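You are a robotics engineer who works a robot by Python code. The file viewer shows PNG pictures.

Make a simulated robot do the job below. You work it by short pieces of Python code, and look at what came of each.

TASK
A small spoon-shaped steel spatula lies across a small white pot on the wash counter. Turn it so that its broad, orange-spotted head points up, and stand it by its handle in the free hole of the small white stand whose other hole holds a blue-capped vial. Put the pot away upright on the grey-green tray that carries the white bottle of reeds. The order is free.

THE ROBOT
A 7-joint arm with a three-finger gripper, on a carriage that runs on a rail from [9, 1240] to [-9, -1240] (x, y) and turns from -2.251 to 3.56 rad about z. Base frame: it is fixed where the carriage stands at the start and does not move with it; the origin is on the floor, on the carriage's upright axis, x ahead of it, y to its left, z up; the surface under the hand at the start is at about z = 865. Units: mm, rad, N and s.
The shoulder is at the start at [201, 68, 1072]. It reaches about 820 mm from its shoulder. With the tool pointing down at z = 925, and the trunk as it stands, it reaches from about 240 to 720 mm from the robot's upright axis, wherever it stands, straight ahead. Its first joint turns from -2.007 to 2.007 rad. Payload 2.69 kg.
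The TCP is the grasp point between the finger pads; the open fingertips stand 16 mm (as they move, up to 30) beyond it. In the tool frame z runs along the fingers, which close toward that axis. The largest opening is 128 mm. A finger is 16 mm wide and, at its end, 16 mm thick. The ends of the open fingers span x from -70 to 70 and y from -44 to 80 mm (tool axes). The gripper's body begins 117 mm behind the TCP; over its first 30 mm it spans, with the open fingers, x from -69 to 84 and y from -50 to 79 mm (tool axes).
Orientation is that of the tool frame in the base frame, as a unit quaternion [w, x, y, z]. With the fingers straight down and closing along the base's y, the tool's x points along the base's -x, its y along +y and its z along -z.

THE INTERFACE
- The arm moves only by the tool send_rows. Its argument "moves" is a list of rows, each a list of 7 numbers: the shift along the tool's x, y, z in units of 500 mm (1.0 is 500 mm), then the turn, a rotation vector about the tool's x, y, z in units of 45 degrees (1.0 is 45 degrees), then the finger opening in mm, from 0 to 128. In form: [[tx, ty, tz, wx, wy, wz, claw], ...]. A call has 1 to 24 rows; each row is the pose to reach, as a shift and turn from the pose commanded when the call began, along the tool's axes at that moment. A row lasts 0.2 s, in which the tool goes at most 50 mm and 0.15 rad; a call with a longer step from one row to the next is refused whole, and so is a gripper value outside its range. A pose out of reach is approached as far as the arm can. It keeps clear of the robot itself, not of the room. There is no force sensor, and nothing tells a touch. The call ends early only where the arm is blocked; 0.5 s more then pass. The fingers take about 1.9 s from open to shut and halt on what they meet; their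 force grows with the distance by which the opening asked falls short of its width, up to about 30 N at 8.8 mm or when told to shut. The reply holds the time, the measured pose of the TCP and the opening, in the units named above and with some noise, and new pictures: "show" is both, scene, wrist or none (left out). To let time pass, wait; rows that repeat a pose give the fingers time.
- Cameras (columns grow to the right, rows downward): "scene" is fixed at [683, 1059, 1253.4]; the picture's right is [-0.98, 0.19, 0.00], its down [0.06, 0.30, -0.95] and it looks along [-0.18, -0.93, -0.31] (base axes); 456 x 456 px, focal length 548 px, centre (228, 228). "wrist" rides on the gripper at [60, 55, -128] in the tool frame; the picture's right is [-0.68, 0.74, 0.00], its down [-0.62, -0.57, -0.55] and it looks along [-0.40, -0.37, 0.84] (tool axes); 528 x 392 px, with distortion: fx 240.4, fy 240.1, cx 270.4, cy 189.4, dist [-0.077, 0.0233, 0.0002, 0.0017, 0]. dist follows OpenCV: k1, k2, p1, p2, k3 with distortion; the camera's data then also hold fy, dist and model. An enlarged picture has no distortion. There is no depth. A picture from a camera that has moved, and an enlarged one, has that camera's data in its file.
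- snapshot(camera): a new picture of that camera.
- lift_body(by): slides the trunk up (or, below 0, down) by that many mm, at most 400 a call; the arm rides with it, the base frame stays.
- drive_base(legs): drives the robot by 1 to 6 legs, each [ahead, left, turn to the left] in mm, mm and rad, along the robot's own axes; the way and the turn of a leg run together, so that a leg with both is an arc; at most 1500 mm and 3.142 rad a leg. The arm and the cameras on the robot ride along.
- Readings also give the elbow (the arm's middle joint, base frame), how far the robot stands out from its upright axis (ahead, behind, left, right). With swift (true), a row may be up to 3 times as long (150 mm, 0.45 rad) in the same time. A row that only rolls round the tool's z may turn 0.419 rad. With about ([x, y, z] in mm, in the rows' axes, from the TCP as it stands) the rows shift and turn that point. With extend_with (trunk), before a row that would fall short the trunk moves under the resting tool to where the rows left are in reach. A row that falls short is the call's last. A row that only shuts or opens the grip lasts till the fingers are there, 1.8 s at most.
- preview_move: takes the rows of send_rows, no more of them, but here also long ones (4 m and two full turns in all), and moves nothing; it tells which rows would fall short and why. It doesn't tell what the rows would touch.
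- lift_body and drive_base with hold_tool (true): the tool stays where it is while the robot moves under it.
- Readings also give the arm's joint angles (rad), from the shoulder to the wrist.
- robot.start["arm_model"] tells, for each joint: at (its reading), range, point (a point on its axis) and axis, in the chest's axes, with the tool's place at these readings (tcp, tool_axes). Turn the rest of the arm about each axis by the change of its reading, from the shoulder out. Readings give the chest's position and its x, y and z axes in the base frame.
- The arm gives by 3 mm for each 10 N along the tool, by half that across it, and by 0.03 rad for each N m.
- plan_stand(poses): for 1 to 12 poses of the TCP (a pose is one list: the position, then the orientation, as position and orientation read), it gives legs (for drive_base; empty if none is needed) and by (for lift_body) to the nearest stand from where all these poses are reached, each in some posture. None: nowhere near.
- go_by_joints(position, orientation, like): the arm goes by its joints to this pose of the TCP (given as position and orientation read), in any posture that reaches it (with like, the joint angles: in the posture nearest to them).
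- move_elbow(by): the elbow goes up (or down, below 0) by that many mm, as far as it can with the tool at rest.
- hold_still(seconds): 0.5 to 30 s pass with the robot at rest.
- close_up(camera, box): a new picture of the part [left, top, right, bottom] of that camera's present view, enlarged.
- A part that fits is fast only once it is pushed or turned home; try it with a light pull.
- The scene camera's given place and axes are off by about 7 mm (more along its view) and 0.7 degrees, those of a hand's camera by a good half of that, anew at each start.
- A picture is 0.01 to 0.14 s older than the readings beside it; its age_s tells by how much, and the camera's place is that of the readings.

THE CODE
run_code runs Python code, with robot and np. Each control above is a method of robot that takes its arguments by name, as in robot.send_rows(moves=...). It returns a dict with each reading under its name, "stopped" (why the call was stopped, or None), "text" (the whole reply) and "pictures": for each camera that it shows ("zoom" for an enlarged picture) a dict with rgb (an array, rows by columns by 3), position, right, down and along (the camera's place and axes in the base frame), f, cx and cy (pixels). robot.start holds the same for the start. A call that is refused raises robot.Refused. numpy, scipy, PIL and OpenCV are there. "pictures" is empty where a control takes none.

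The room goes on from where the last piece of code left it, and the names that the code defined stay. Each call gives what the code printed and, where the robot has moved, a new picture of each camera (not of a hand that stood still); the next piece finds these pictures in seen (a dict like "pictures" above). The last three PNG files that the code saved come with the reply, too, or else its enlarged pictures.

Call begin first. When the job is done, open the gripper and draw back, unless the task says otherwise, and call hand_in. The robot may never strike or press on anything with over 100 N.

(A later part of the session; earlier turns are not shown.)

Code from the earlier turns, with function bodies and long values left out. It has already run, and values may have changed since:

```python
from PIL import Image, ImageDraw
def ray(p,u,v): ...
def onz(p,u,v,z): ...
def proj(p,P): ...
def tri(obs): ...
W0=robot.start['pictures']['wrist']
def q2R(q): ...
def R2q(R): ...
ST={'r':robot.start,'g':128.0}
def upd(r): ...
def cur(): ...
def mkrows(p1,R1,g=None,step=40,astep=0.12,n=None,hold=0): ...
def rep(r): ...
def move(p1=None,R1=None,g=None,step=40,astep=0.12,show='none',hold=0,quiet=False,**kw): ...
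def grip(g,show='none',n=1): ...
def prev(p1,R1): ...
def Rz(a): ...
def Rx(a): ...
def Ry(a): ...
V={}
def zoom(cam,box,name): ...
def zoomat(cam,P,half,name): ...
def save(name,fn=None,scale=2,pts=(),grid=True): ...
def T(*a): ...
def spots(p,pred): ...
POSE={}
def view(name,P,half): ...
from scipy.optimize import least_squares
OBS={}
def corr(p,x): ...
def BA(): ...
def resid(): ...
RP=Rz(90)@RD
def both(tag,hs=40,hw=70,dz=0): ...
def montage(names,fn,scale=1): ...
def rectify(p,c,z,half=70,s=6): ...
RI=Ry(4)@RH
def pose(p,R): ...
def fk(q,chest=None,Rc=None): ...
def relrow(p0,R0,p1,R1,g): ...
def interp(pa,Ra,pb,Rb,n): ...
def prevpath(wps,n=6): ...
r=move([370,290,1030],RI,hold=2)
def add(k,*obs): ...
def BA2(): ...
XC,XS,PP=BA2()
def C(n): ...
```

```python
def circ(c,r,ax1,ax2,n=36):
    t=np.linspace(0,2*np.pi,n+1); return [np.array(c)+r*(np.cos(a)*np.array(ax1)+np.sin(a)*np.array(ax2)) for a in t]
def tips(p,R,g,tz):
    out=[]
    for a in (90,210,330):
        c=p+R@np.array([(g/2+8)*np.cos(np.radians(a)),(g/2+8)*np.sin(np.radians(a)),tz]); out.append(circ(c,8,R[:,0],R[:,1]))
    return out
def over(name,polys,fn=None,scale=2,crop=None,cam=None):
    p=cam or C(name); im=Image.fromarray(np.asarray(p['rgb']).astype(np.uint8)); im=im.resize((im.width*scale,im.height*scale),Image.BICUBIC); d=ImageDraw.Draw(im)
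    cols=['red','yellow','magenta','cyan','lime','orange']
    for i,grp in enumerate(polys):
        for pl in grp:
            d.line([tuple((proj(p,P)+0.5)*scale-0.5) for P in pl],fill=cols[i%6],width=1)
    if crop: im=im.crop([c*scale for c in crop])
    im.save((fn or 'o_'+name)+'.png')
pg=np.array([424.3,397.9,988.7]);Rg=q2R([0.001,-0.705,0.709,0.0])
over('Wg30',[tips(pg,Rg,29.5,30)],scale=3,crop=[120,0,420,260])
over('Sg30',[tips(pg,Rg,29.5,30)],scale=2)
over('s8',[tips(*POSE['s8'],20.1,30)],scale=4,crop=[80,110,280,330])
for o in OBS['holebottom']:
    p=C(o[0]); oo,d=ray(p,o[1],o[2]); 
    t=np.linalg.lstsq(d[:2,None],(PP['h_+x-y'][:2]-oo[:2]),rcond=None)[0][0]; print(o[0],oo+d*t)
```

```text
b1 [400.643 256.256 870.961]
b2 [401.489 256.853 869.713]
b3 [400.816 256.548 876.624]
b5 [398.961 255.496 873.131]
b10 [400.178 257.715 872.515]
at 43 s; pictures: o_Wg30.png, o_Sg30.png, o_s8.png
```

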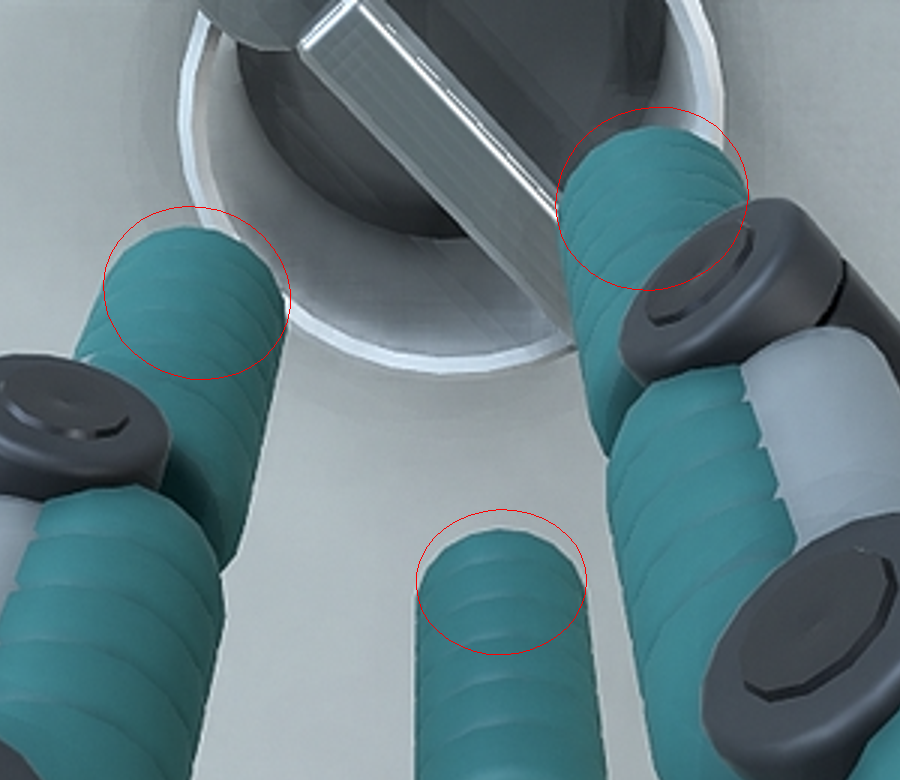

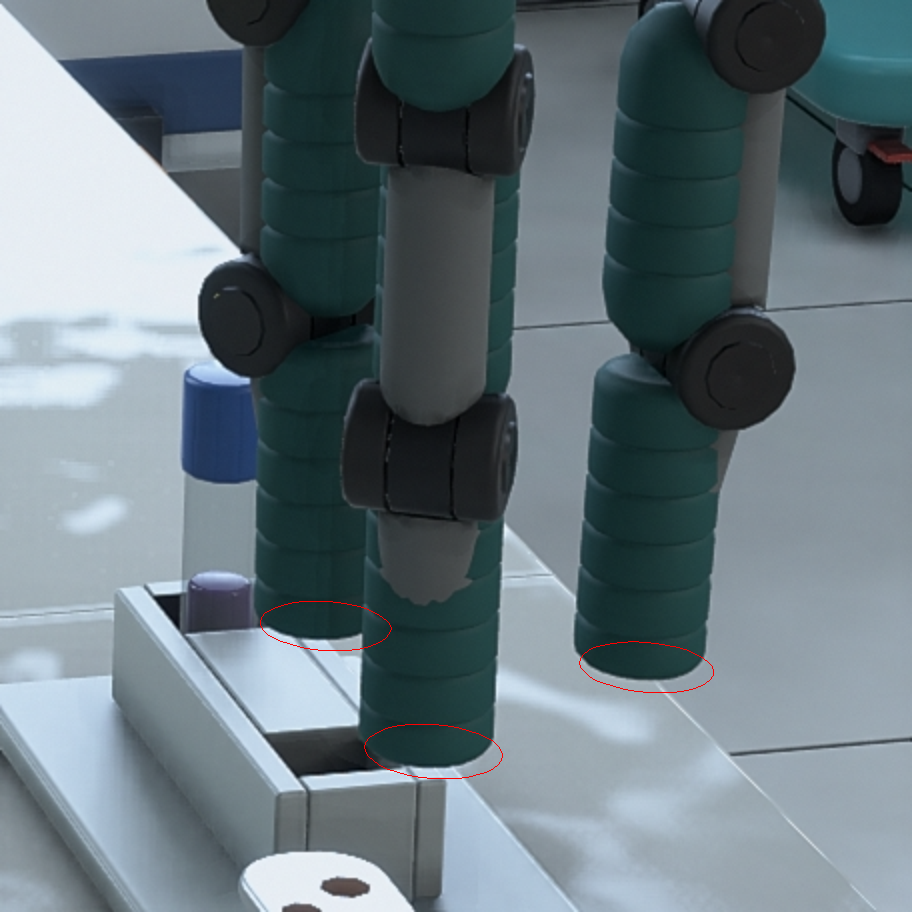

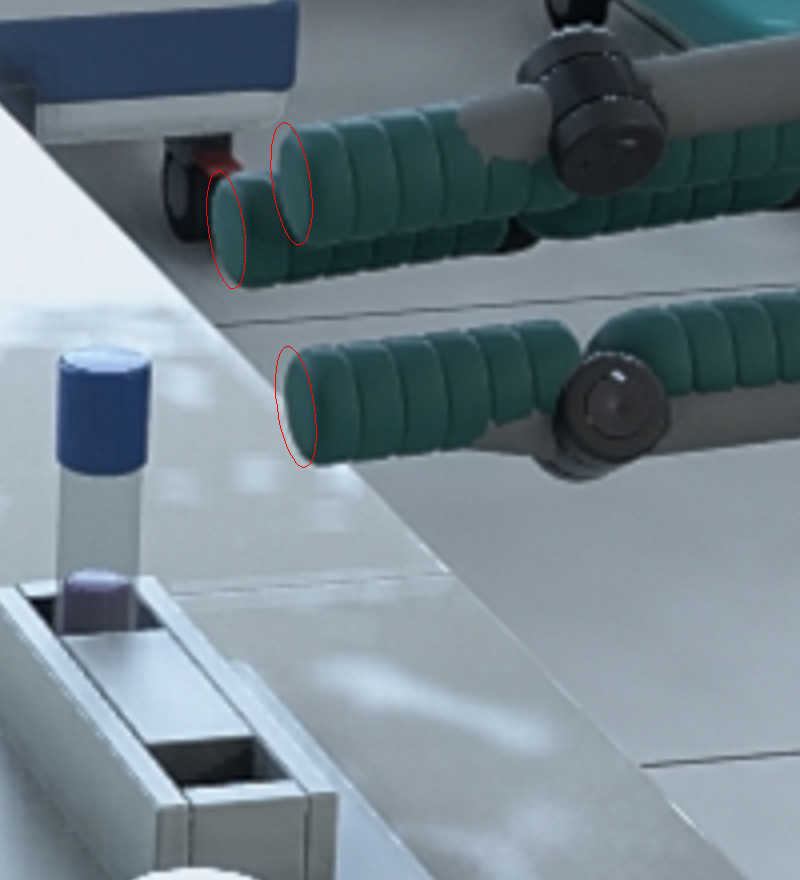

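```python
TZ=29.5
prevpath([([424,398,1040],RP),([428,396,930],RP)],n=10)
r=move([424,398,1040],RP,g=26,astep=0.1)
r=move([428,396,975],RP,step=25,hold=2)
def shot(tag,hs=45,hw=45):
    p,R=cur(); P=p+R[:,2]*TZ; POSE[tag]=(p,R,ST['r']['gripper_width'])
    zoomat('scene',P,hs,'S'+tag); zoomat('wrist',P,hw,'W'+tag)
zoomat('wrist',[423,396,904],60,'a11')
c=spots(V['a11'],[PP['sp0'],PP['sp1'],PP['sp2']])
print([onz(C('a11'),*c[i],907.7)-PP['sp%d'%i] for i in range(3)] if c is not None else None)
rectify(C('a11'),(424,396),903.5,half=66,s=7).save('r11.png')
```

```text
every row is in reach
t 47.5 pos [422.2, 397.5, 1039.8] z [ 0.013  0.013 -1.   ] x [ 0.006 -1.    -0.013] g 26.3 stop None j [-1.0, 0.051, 0.995, 0.265, -0.894, 2.372, -1.518] elb [294.7, 223.9, 1216.3]
t 48.7 pos [427.4, 394.0, 976.4] z [-0.007 -0.01  -1.   ] x [-0.006 -1.     0.01 ] g 26.3 stop None j [-1.353, 0.527, 1.122, 0.283, -0.761, 2.173, -1.501] elb [281.3, 231.5, 1184.4]
[array([-0.145,  1.011, -0.063]), array([-0.117,  1.049, -0.004]), array([-0.079,  1.064, -0.042])]
at 49 s; pictures: scene, wrist, r11.png
```

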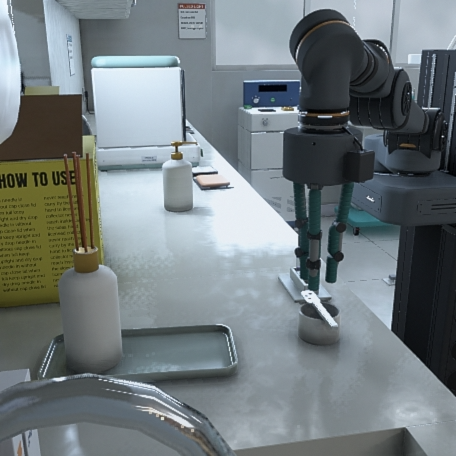

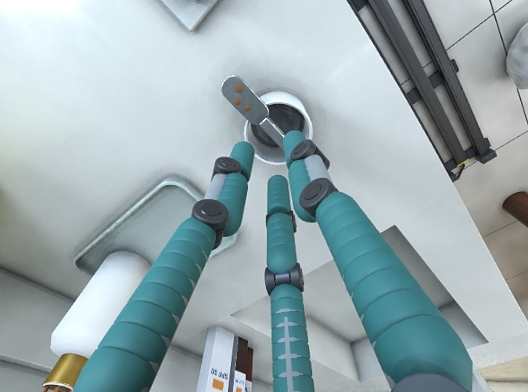

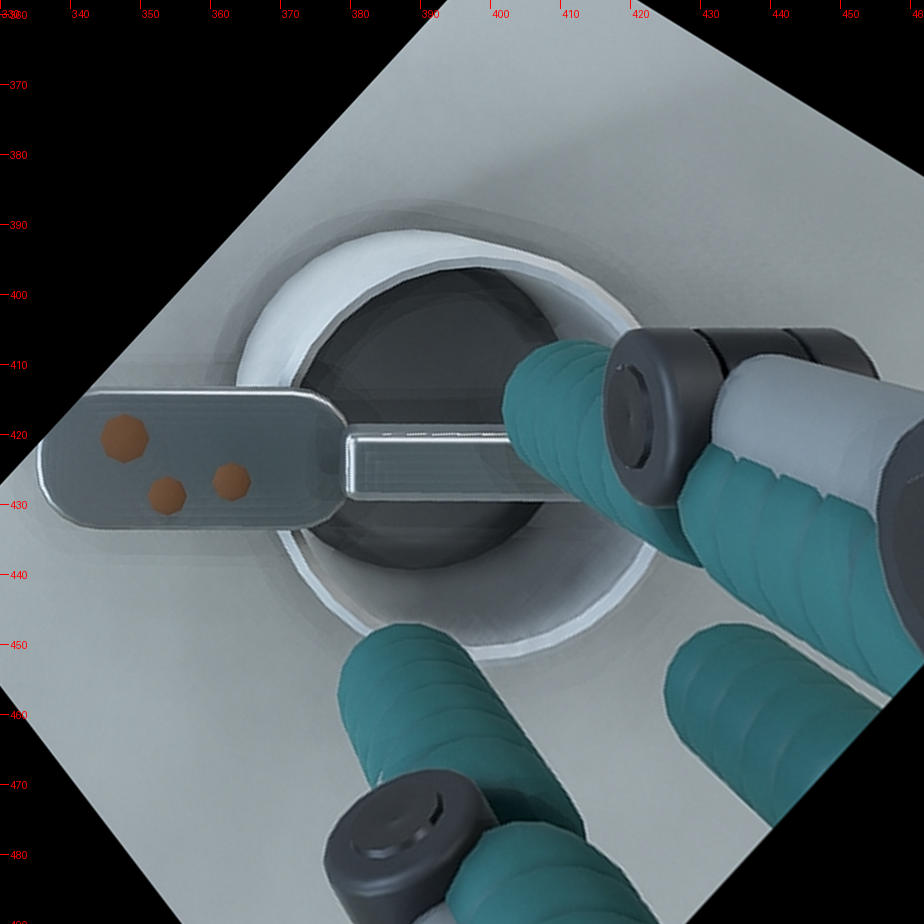

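```python
r=move([428,396,1000],RP)
r=upd(robot.drive_base(legs=[[0,75,0]],hold_tool=True)); rep(r); print(r['robot x, y, heading'])
r=move([428,396,965],RP,step=20,hold=2)
r=move([428,396,955],RP,step=10,hold=2)
zoomat('wrist',[423,390,904],60,'a12')
c=spots(V['a12'],[PP['sp0'],PP['sp1'],PP['sp2']])
print([onz(C('a12'),*c[i],907.7)-PP['sp%d'%i] for i in range(3)] if c is not None else None)
rectify(C('a12'),(424,396),903.5,half=66,s=7).save('r12.png')
zoomat('scene',[423,396,910],40,'S12')
ex,ey,ez=np.eye(3)
def potmodel(c,z): return [circ([c[0],c[1],z],27,ex,ey),circ([c[0],c[1],z],29.3,ex,ey)]
over('S12',[potmodel((423.3,396.3),903.5),tips(*cur(),26.3,TZ)])
```

```text
t 49.4 pos [428.8, 396.1, 1001.8] z [ 0.006 -0.003 -1.   ] x [ 0.003 -1.     0.003] g 26.3 stop None j [-1.269, 0.414, 1.058, 0.314, -0.785, 2.208, -1.504] elb [283.6, 228.7, 1199.6]
t 51.8 pos [429.6, 395.4, 1001.0] z [ 0.001 -0.001 -1.   ] x [ 0.003 -1.     0.001] g 26.3 stop None j [-1.735, 1.103, 1.009, 0.419, -0.728, 2.117, -1.672] elb [249.0, 262.0, 1213.2]
[1.2, -49.6, -0.004]
t 52.6 pos [427.7, 396.5, 965.3] z [ 0. -0. -1.] x [ 0.003 -1.     0.   ] g 26.3 stop None j [-1.829, 1.208, 1.091, 0.4, -0.674, 2.025, -1.63] elb [241.2, 261.5, 1193.6]
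t 53.6 pos [427.1, 394.4, 955.3] z [ 0.001  0.001 -1.   ] x [-0.004 -1.    -0.001] g 26.3 stop None j [-1.857, 1.239, 1.112, 0.394, -0.661, 1.998, -1.613] elb [236.9, 260.4, 1185.9]
[array([ 0.205, -0.078, -0.063]), array([ 0.187, -0.078, -0.004]), array([ 0.246, -0.076, -0.042])]
at 54 s; pictures: scene, wrist, r12.png, o_S12.png
```

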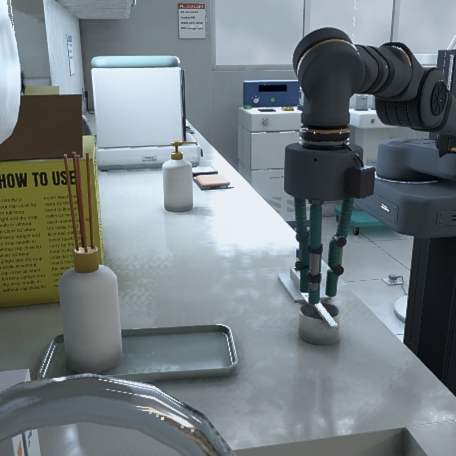

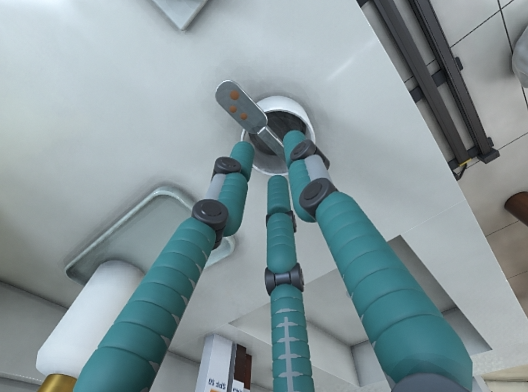

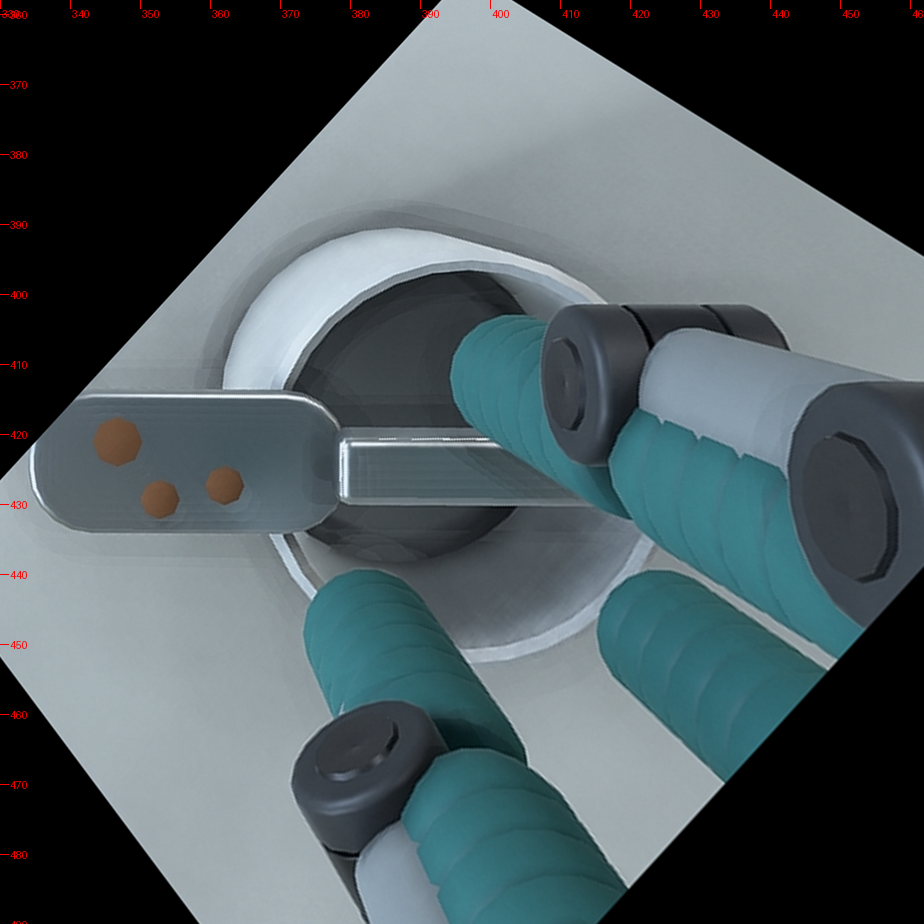

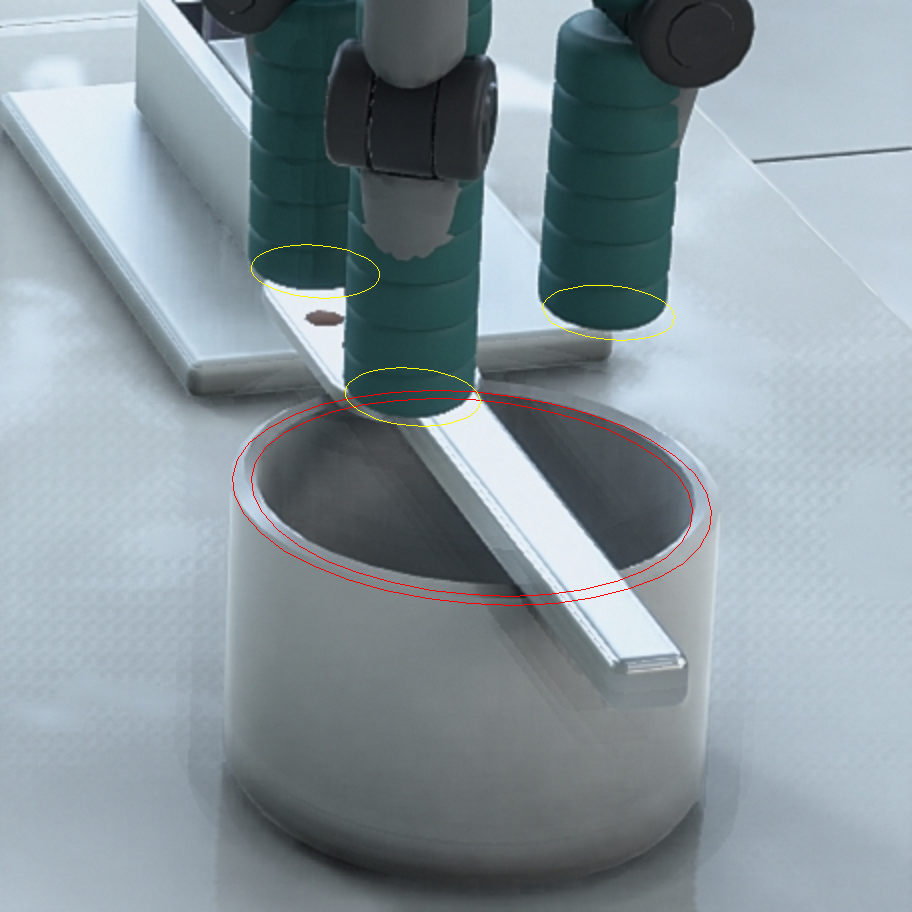

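```python
r=upd(robot.move_elbow(by=110)); rep(r)
r=move([428,396.8,948],RP,step=10,hold=3)
def potmodel(c,z): return [circ([c[0],c[1],z],27,ex,ey),circ([c[0],c[1],z],30,ex,ey)]
def box(c,R,lo,hi):
    P=lambda i,j,k: np.array(c)+R@np.array([(lo,hi)[i][0],(lo,hi)[j][1],(lo,hi)[k][2]])
    return [[P(0,0,k),P(1,0,k),P(1,1,k),P(0,1,k),P(0,0,k)] for k in (0,1)]+[[P(i,j,0),P(i,j,1)] for i in (0,1) for j in (0,1)]
PC=np.array([423.0,396.6]); 
hand0=box([423.1,0,0],np.eye(3),[-5,375.5,905],[5,455,910])
def chk(tag,extra=None):
    shot(tag,hs=38,hw=55); p,R,g=POSE[tag]
    pl=[potmodel(PC,905),tips(p,R,g,TZ),extra if extra is not None else hand0]
    over('S'+tag,pl); over('W'+tag,pl)
chk('13')
```

```text
t 55.4 pos [427.5, 394.8, 955.1] z [ 0.003 -0.    -1.   ] x [-0.004 -1.    -0.   ] g 26.3 stop None j [-1.333, 0.611, 0.688, 1.262, -0.403, 1.408, -1.246] elb [254.5, 244.0, 1288.0]
t 56.3 pos [429.3, 398.0, 947.3] z [-0.004  0.001 -1.   ] x [ 0.003 -1.    -0.001] g 26.3 stop None j [-1.332, 0.611, 0.705, 1.258, -0.393, 1.395, -1.25] elb [255.6, 245.7, 1287.0]
at 56 s; pictures: scene, wrist, o_S13.png, o_W13.png
```

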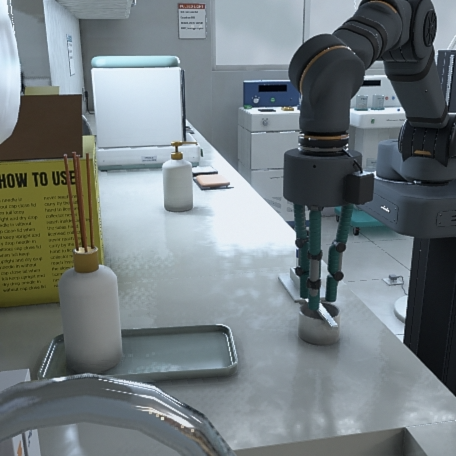

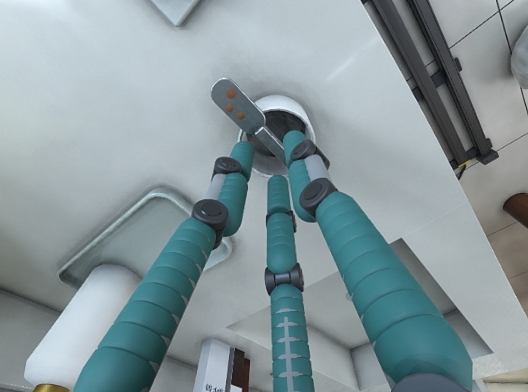

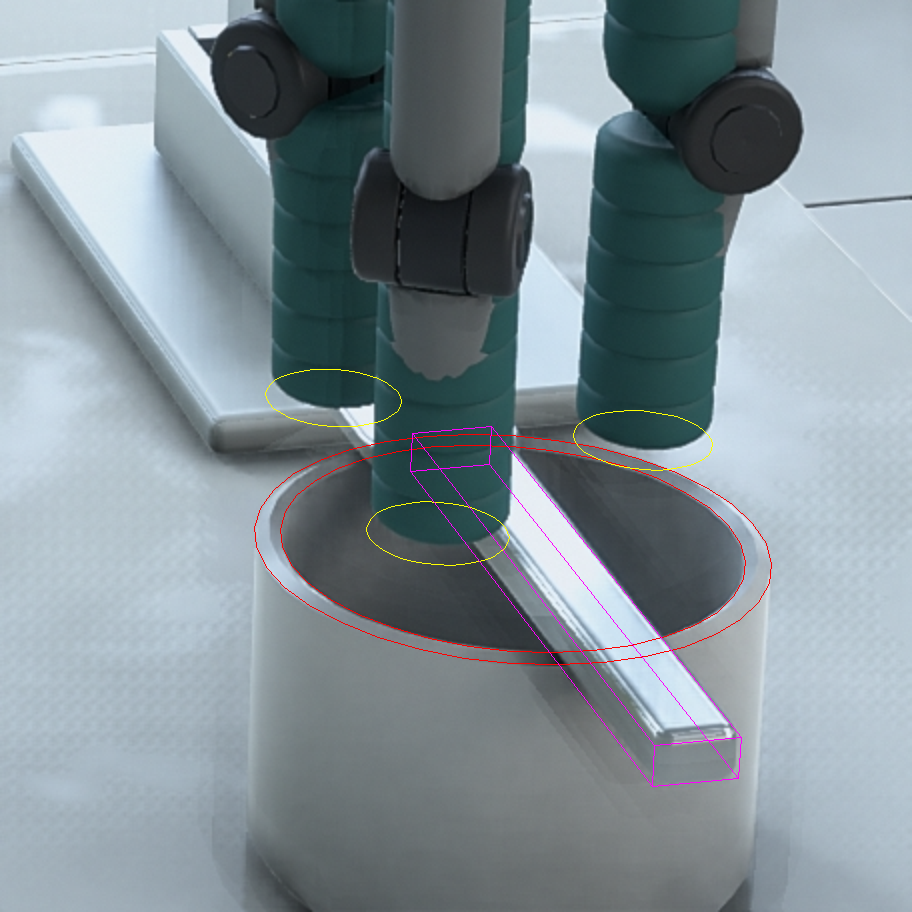

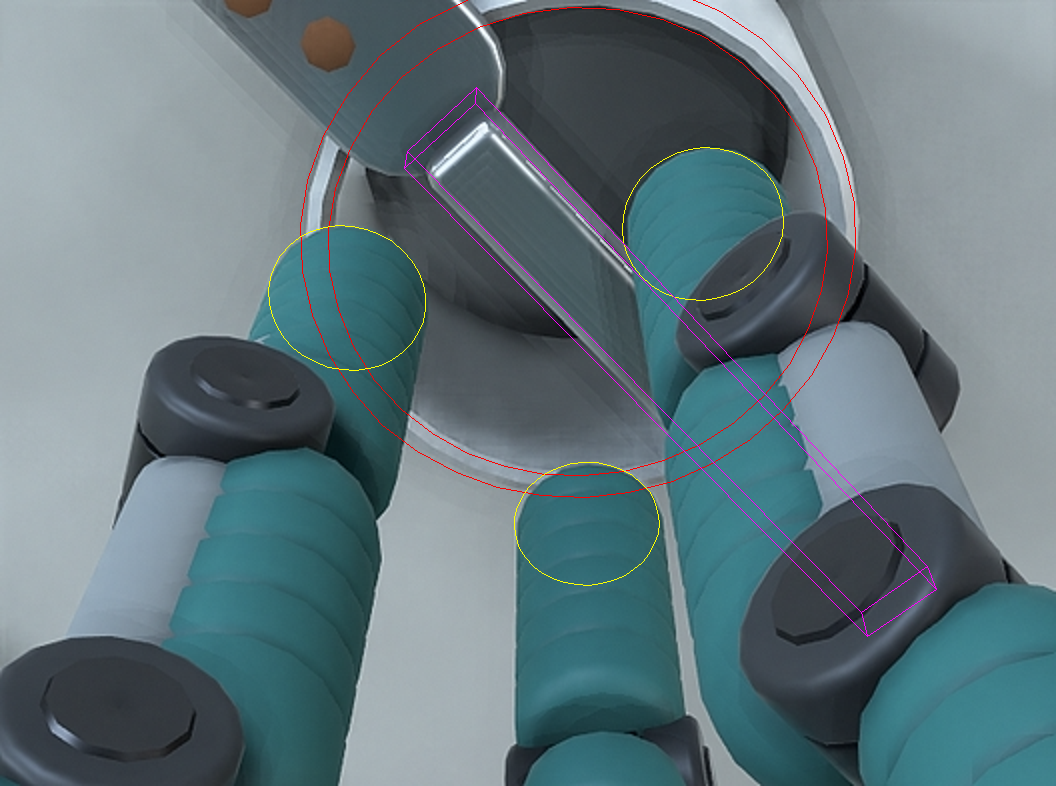

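```python
def settle(t=0.5):
    r=upd(robot.hold_still(seconds=t)); return r
print(V['W13']['position'], POSE['13'][0]+POSE['13'][1]@np.array([60,55,-128]))
rep(settle())
p=robot.snapshot(camera='wrist')['pictures']['wrist']; pp,R=cur()
print(p['position'],R.T@(p['position']-pp))
print(np.array([-1,1,-1])*(W0['position']-np.array(robot.start['position'])))
```

```text
[ 374.1  337.2 1075.8] [ 375.014  337.664 1075.447]
t 56.8 pos [429.2, 397.9, 947.4] z [-0.004  0.001 -1.   ] x [ 0.003 -1.    -0.001] g 26.3 stop None j [-1.332, 0.611, 0.705, 1.258, -0.393, 1.395, -1.25] elb [255.6, 245.7, 1287.0]
[ 374.   337.1 1075.8] [  60.461   55.916 -128.25 ]
[  58.7   55.  -126.8]
at 57 s; pictures: scene, wrist
```

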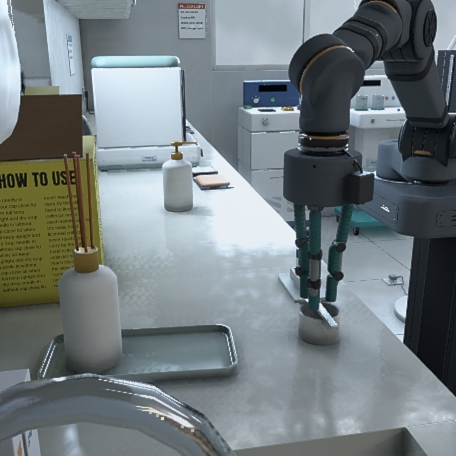

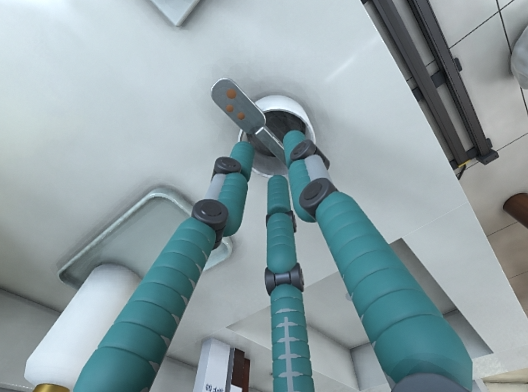

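```python
a_=np.array([60,55])/np.hypot(60,55); ti=np.arccos(0.8364)
CT=np.column_stack([[-a_[1],a_[0],0],[-a_[0]*np.cos(ti),-a_[1]*np.cos(ti),-np.sin(ti)],[-a_[0]*np.sin(ti),-a_[1]*np.sin(ti),np.cos(ti)]])
CP=np.array([60,55,-127.7])
def toolfromcam(p):
    Cm=np.column_stack([p['right'],p['down'],p['along']]); U,_,Vt=np.linalg.svd(Cm); R=U@Vt@CT.T
    return np.array(p['position'])-R@CP,R
def rel(d=(0,0,0),w=(0,0,0),g=None,n=1,hold=2,R=None,about=None):
    # d, w (deg) in base axes
    if R is None: R=cur()[1]
    if g is not None: ST['g']=g
    dt=R.T@np.array(d,float); wt=R.T@np.array(w,float)
    rows=[[*map(float,dt*i/n/500),*map(float,wt*i/n/45),float(ST['g'])] for i in range(1,n+1)]
    rows+=[rows[-1]]*hold
    kw={} if about is None else {'about':list(map(float,about))}
    r=upd(robot.send_rows(moves=rows,show='none',**kw)); rep(r)
    if r['stopped']: print(r['text'])
    return r
def chk(tag,extra=None,hs=38,hw=55):
    shot(tag,hs=hs,hw=hw); p,R=toolfromcam(V['W'+tag]); g=POSE[tag][2]; print('tool from cam',p,R[:,2],R[:,0])
    pl=[potmodel(PC,905),tips(p,R,g,TZ),extra if extra is not None else hand0]
    over('S'+tag,pl); over('W'+tag,pl)
hand0=box([423.1,0,0],np.eye(3),[-5,378,905],[5,455,910.5])
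rel([0,-0.4,-9],n=3)
chk('14')
```

```text
t 57.8 pos [427.7, 397.7, 937.9] z [-0.004  0.001 -1.   ] x [ 0.003 -1.    -0.001] g 26.3 stop None j [-1.342, 0.62, 0.719, 1.276, -0.379, 1.358, -1.237] elb [260.3, 250.1, 1281.7]
tool from cam [428.861 397.455 937.379] [-0.003  0.003 -1.   ] [-0.    -1.    -0.003]
at 58 s; pictures: scene, wrist, o_S14.png, o_W14.png
```

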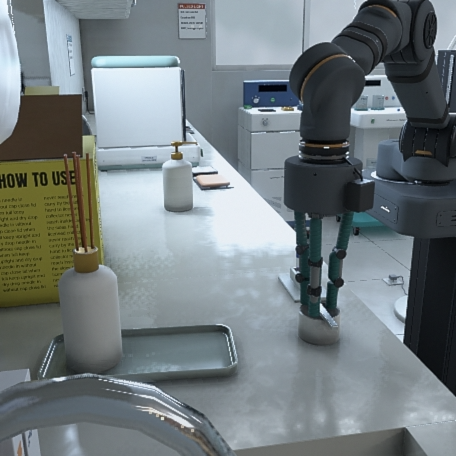

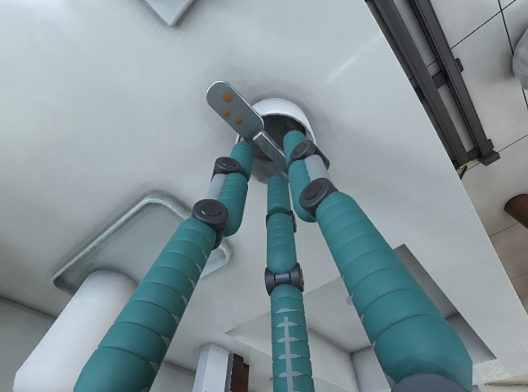

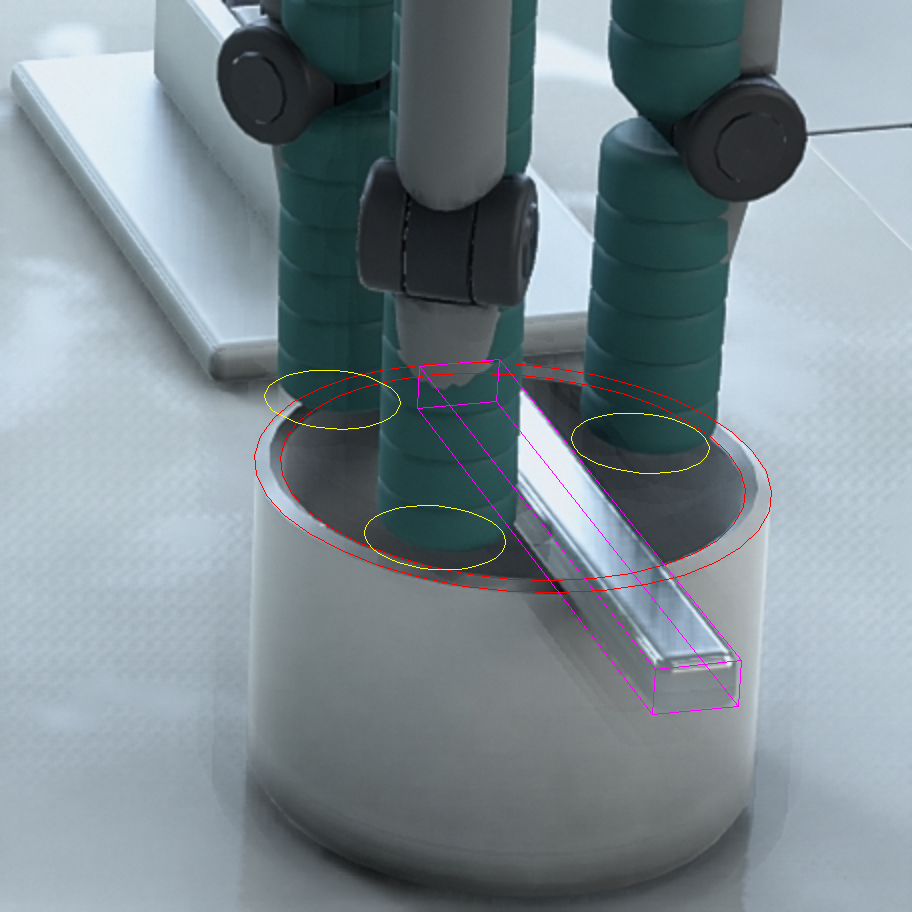

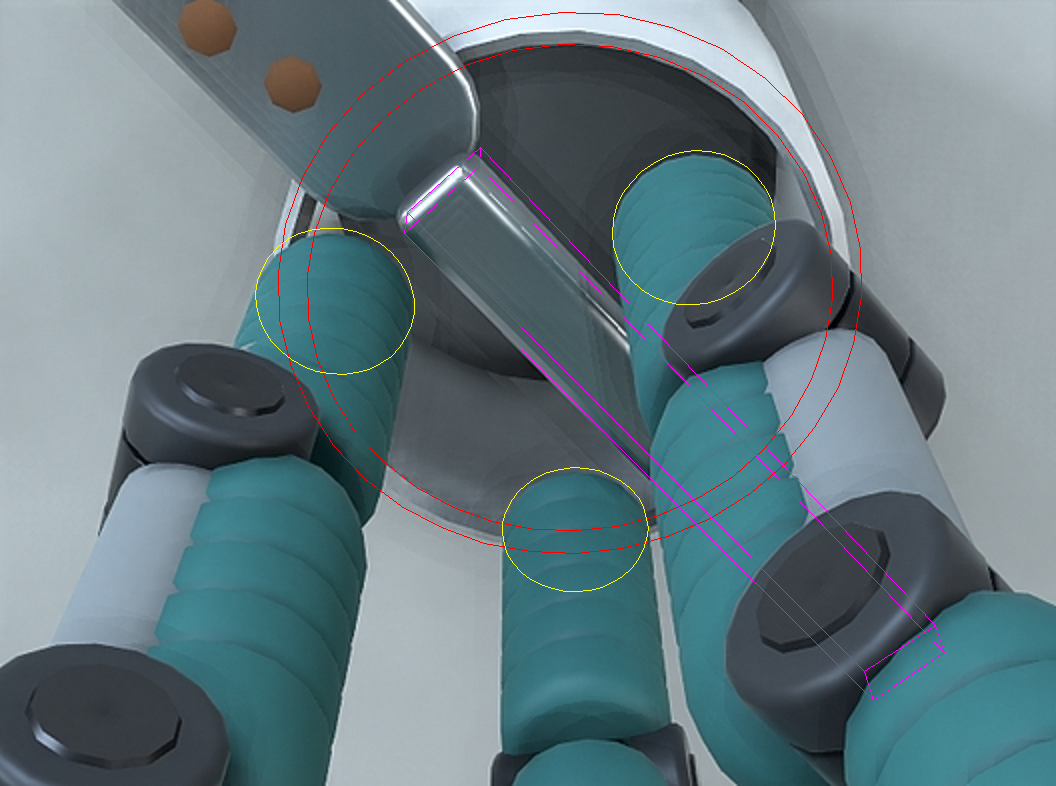

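```python
rel([0,-0.6,-3],n=2)
grip(21,n=2)
rel([-4.3,0,0],n=4)
hand1=box([418.9,0,0],np.eye(3),[-5,378,905],[5,455,910.5])
chk('15',hand1)
```

```text
t 58.7 pos [428.3, 395.6, 935.6] z [-0.004  0.001 -1.   ] x [ 0.003 -1.    -0.001] g 26.3 stop None j [-1.342, 0.625, 0.721, 1.281, -0.375, 1.346, -1.237] elb [256.9, 248.7, 1284.0]
t 59.5 pos [428.4, 395.6, 935.6] z [-0.004  0.001 -1.   ] x [ 0.003 -1.    -0.001] g 20.9 stop None j [-1.342, 0.625, 0.721, 1.281, -0.375, 1.346, -1.237] elb [256.9, 248.7, 1284.0]
t 60.8 pos [425.1, 396.0, 934.8] z [-0.004  0.001 -1.   ] x [ 0.003 -1.    -0.001] g 20.9 stop None j [-1.353, 0.632, 0.714, 1.299, -0.37, 1.333, -1.23] elb [254.8, 247.0, 1282.6]
tool from cam [425.46  396.52  934.119] [-0.004  0.002 -1.   ] [ 0.001 -1.    -0.002]
at 61 s; pictures: scene, wrist, o_S15.png, o_W15.png
```

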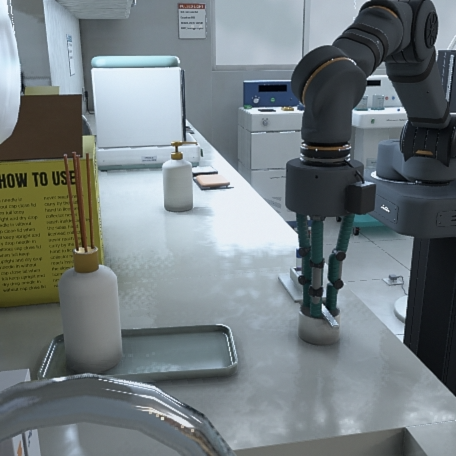

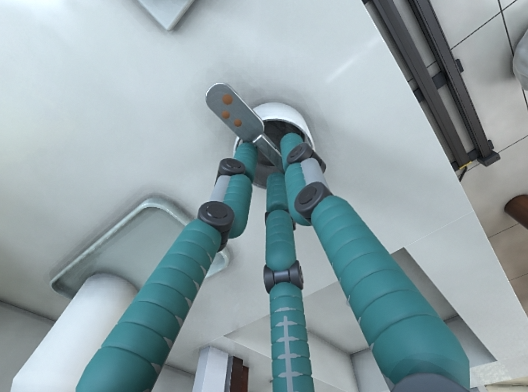

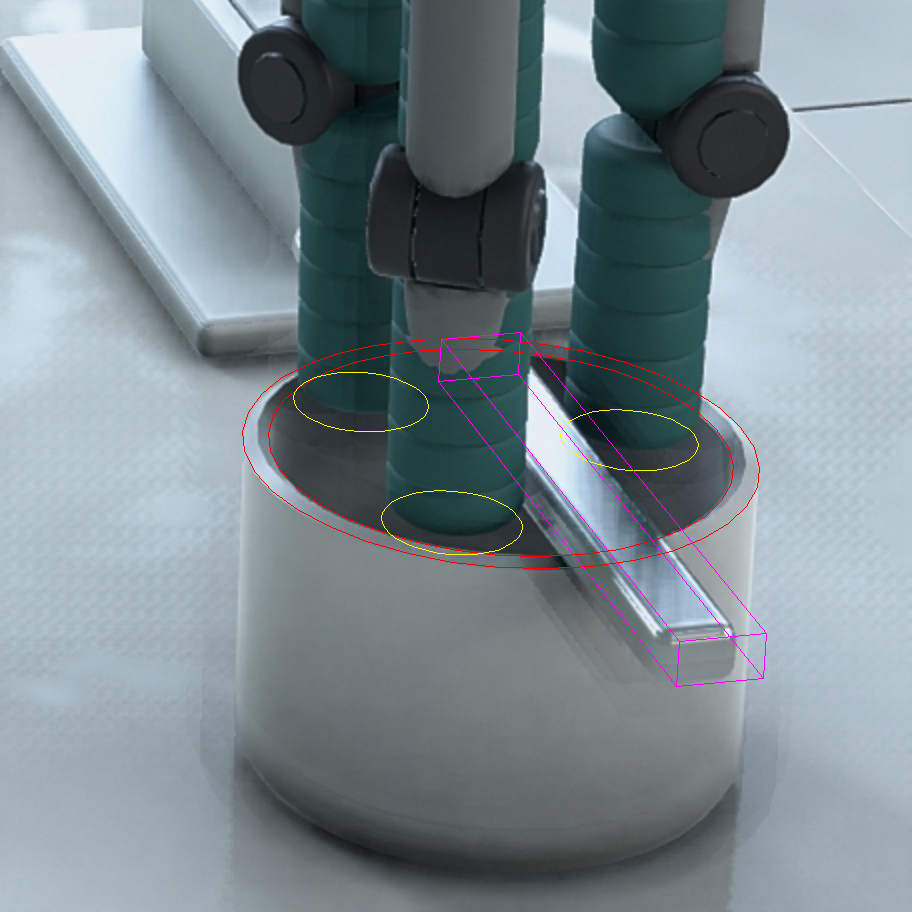

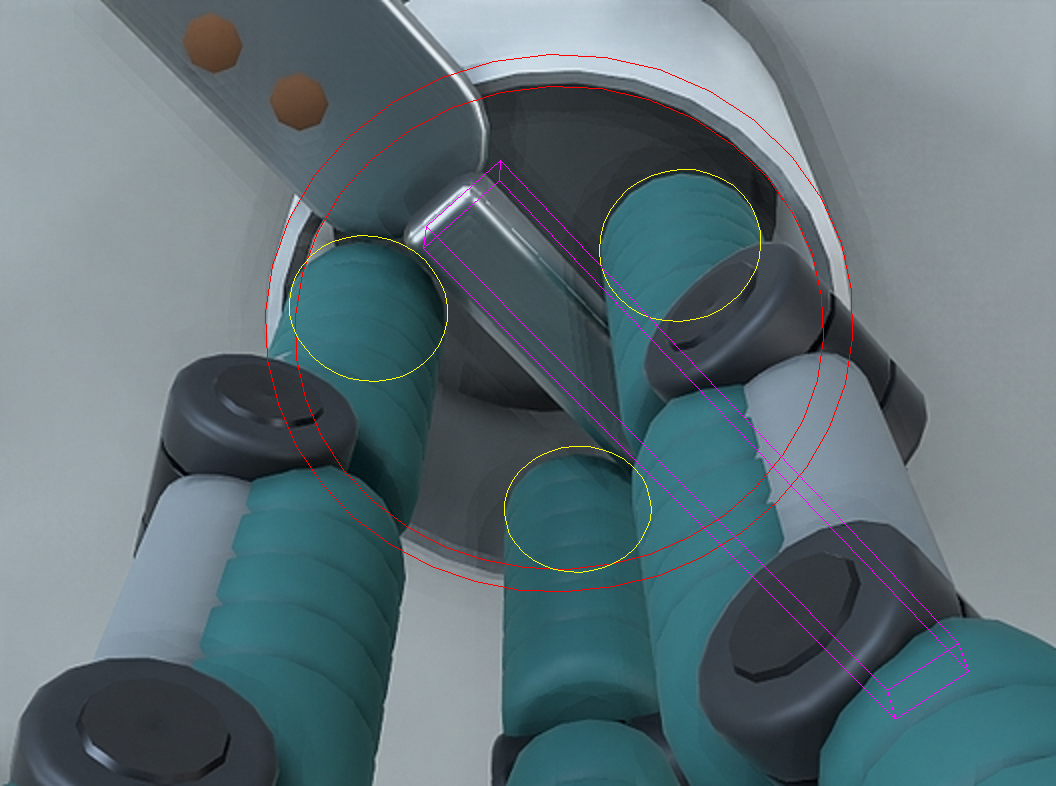

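```python
rel([-1.9,0.2,0],n=2)
chk('16',hand1)
```

```text
t 61.7 pos [421.6, 397.4, 935.7] z [-0.004  0.001 -1.   ] x [ 0.003 -1.    -0.001] g 20.9 stop None j [-1.358, 0.635, 0.71, 1.306, -0.368, 1.328, -1.225] elb [251.7, 247.2, 1286.0]
tool from cam [423.027 397.208 933.738] [-0.003  0.002 -1.   ] [-0.    -1.    -0.002]
at 62 s; pictures: scene, wrist, o_S16.png, o_W16.png
```

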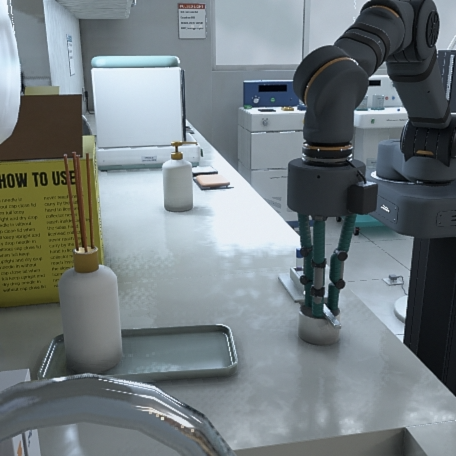

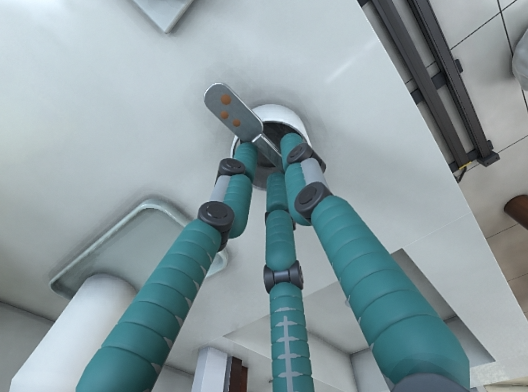

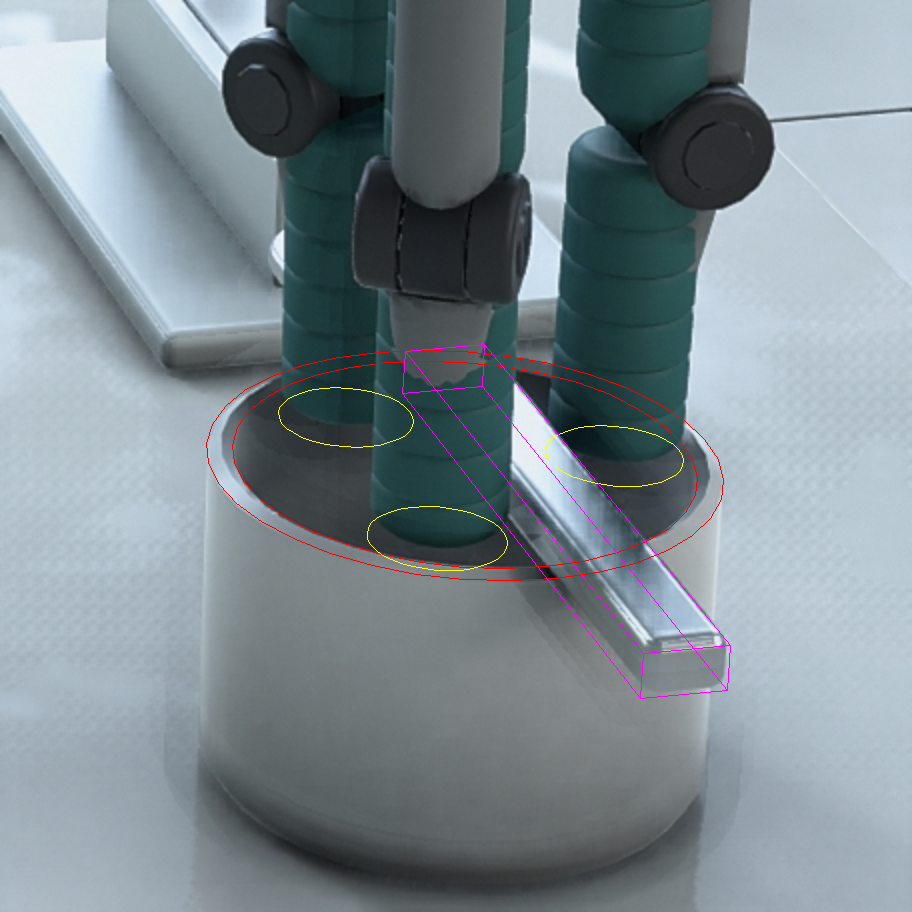

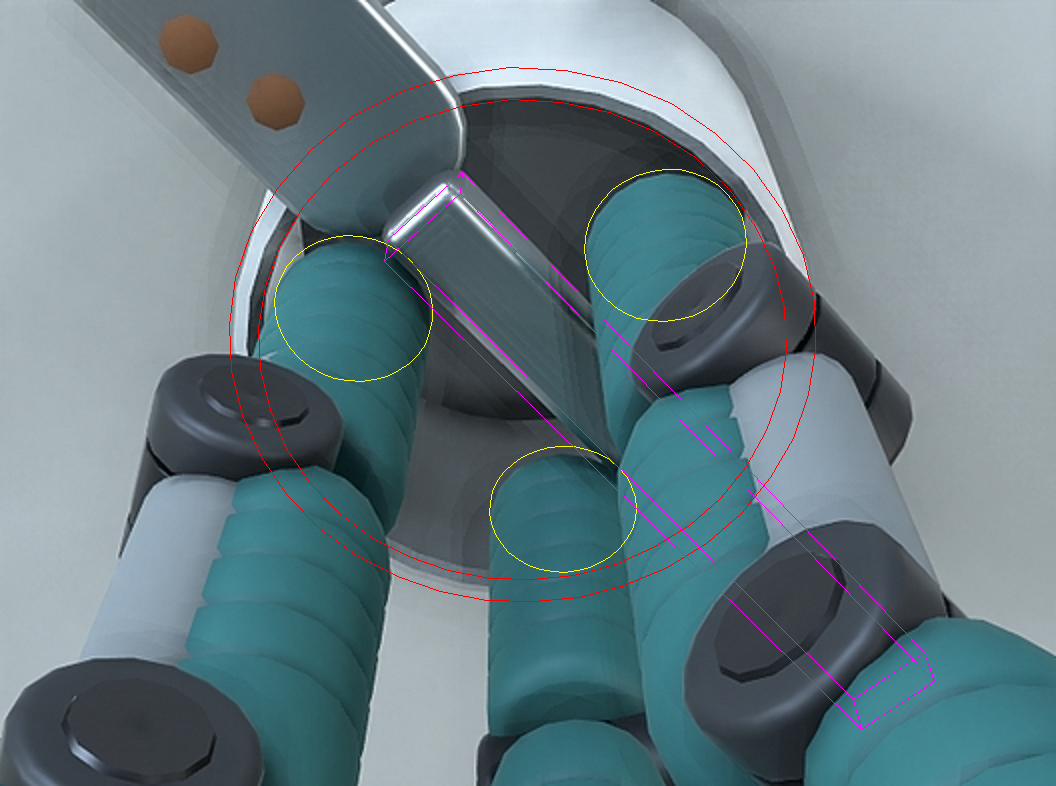

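```python
rel([0,0,-6],n=4)
chk('17',hand1)
```

```text
t 63.0 pos [422.8, 397.5, 930.1] z [-0.004  0.001 -1.   ] x [-0.    -1.    -0.001] g 20.9 stop None j [-1.361, 0.639, 0.719, 1.314, -0.361, 1.307, -1.22] elb [254.8, 248.7, 1281.5]
tool from cam [423.008 398.142 929.05 ] [-0.003  0.002 -1.   ] [ 0.001 -1.    -0.002]
at 63 s; pictures: scene, wrist, o_S17.png, o_W17.png
```

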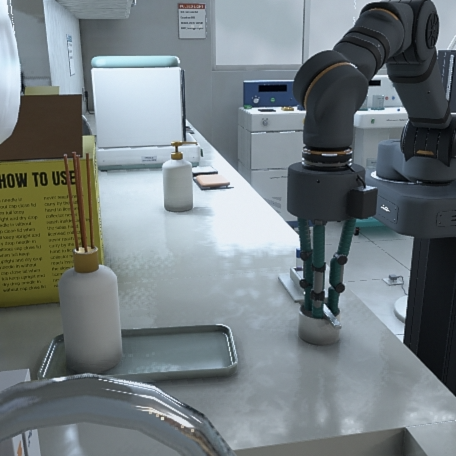

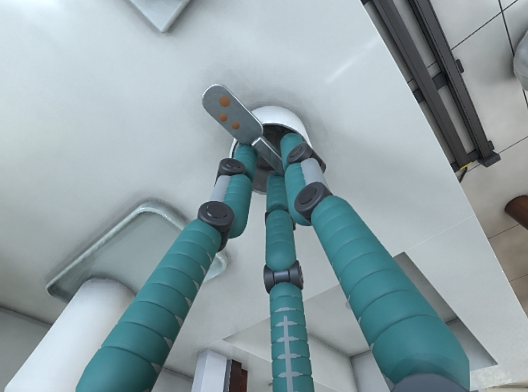

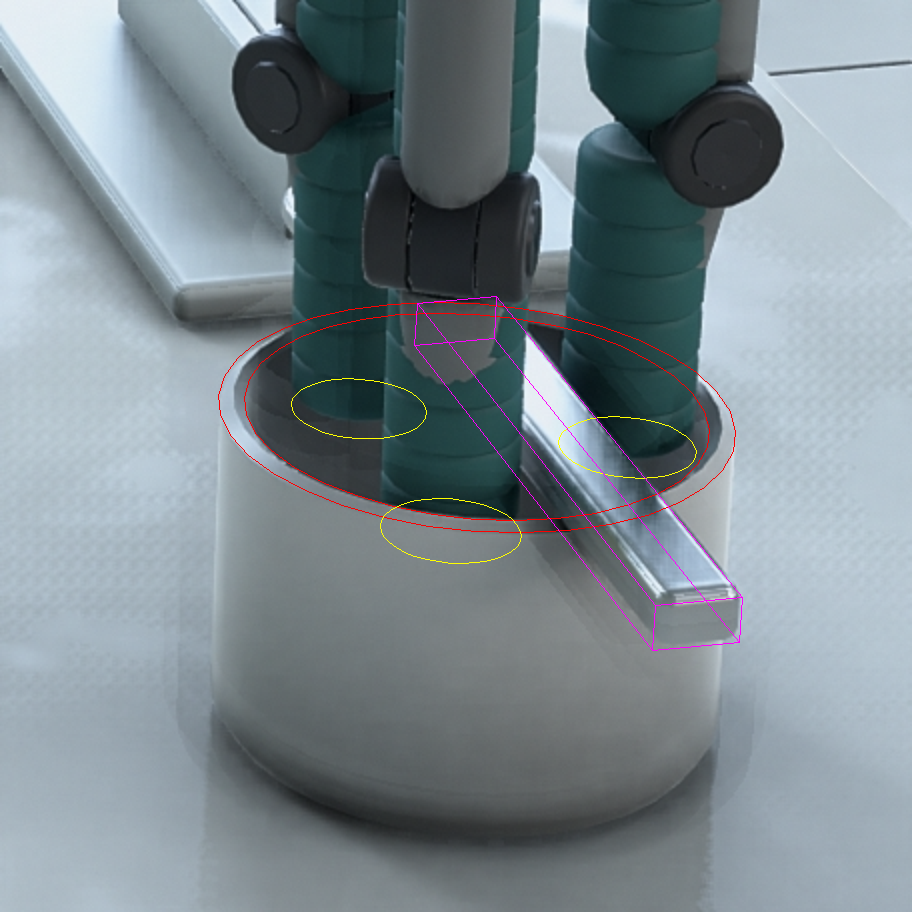

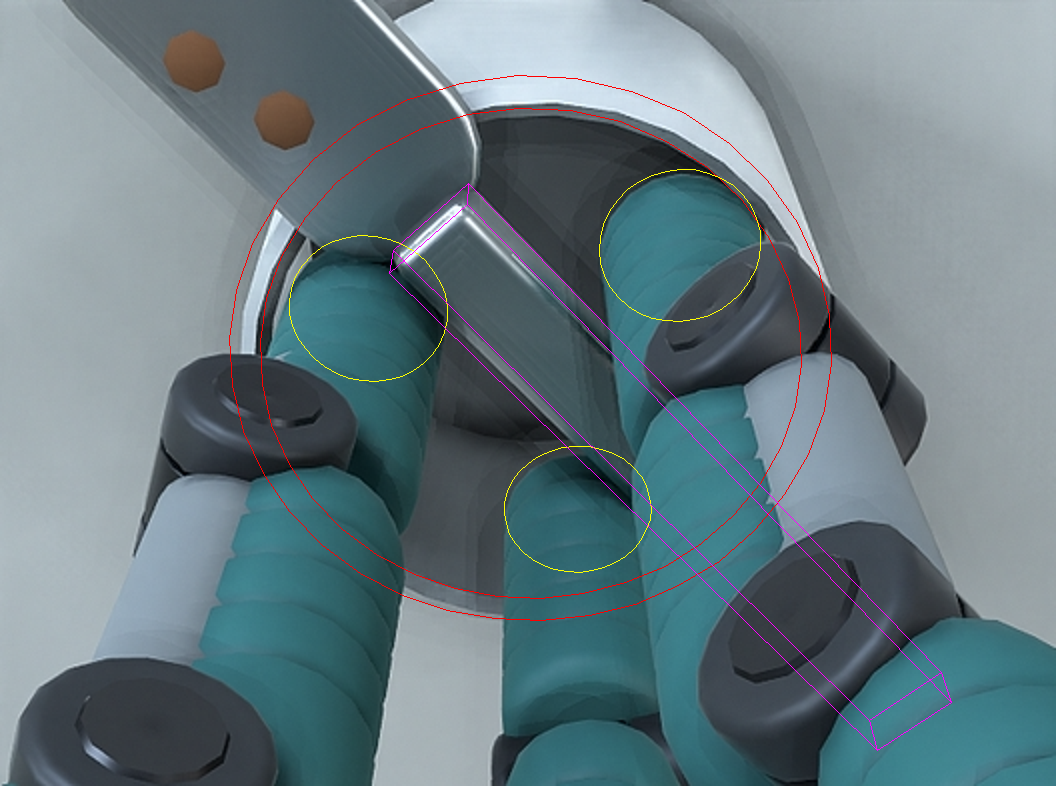

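```python
grip(12,n=3)
chk('18',hand1)
rel([0,0,12],n=4)
hand2=box([418.9,0,12],np.eye(3),[-5,378,905],[5,455,910.5])
chk('19',hand2)
```

```text
t 64.2 pos [422.7, 397.5, 930.0] z [-0.004  0.001 -1.   ] x [ 0.003 -1.    -0.001] g 18.4 stop None j [-1.361, 0.639, 0.719, 1.314, -0.361, 1.307, -1.22] elb [254.8, 248.7, 1281.5]
tool from cam [422.995 398.228 929.038] [-0.003  0.002 -1.   ] [ 0.001 -1.    -0.002]
t 65.6 pos [421.7, 397.2, 941.8] z [-0.004  0.001 -1.   ] x [ 0.003 -1.    -0.001] g 18.4 stop None j [-1.347, 0.62, 0.702, 1.297, -0.377, 1.351, -1.229] elb [253.8, 244.7, 1285.6]
tool from cam [424.25  397.603 941.14 ] [-0.003  0.004 -1.   ] [-0.001 -1.    -0.004]
at 66 s; pictures: scene, wrist, o_W18.png, o_S19.png, o_W19.png
```

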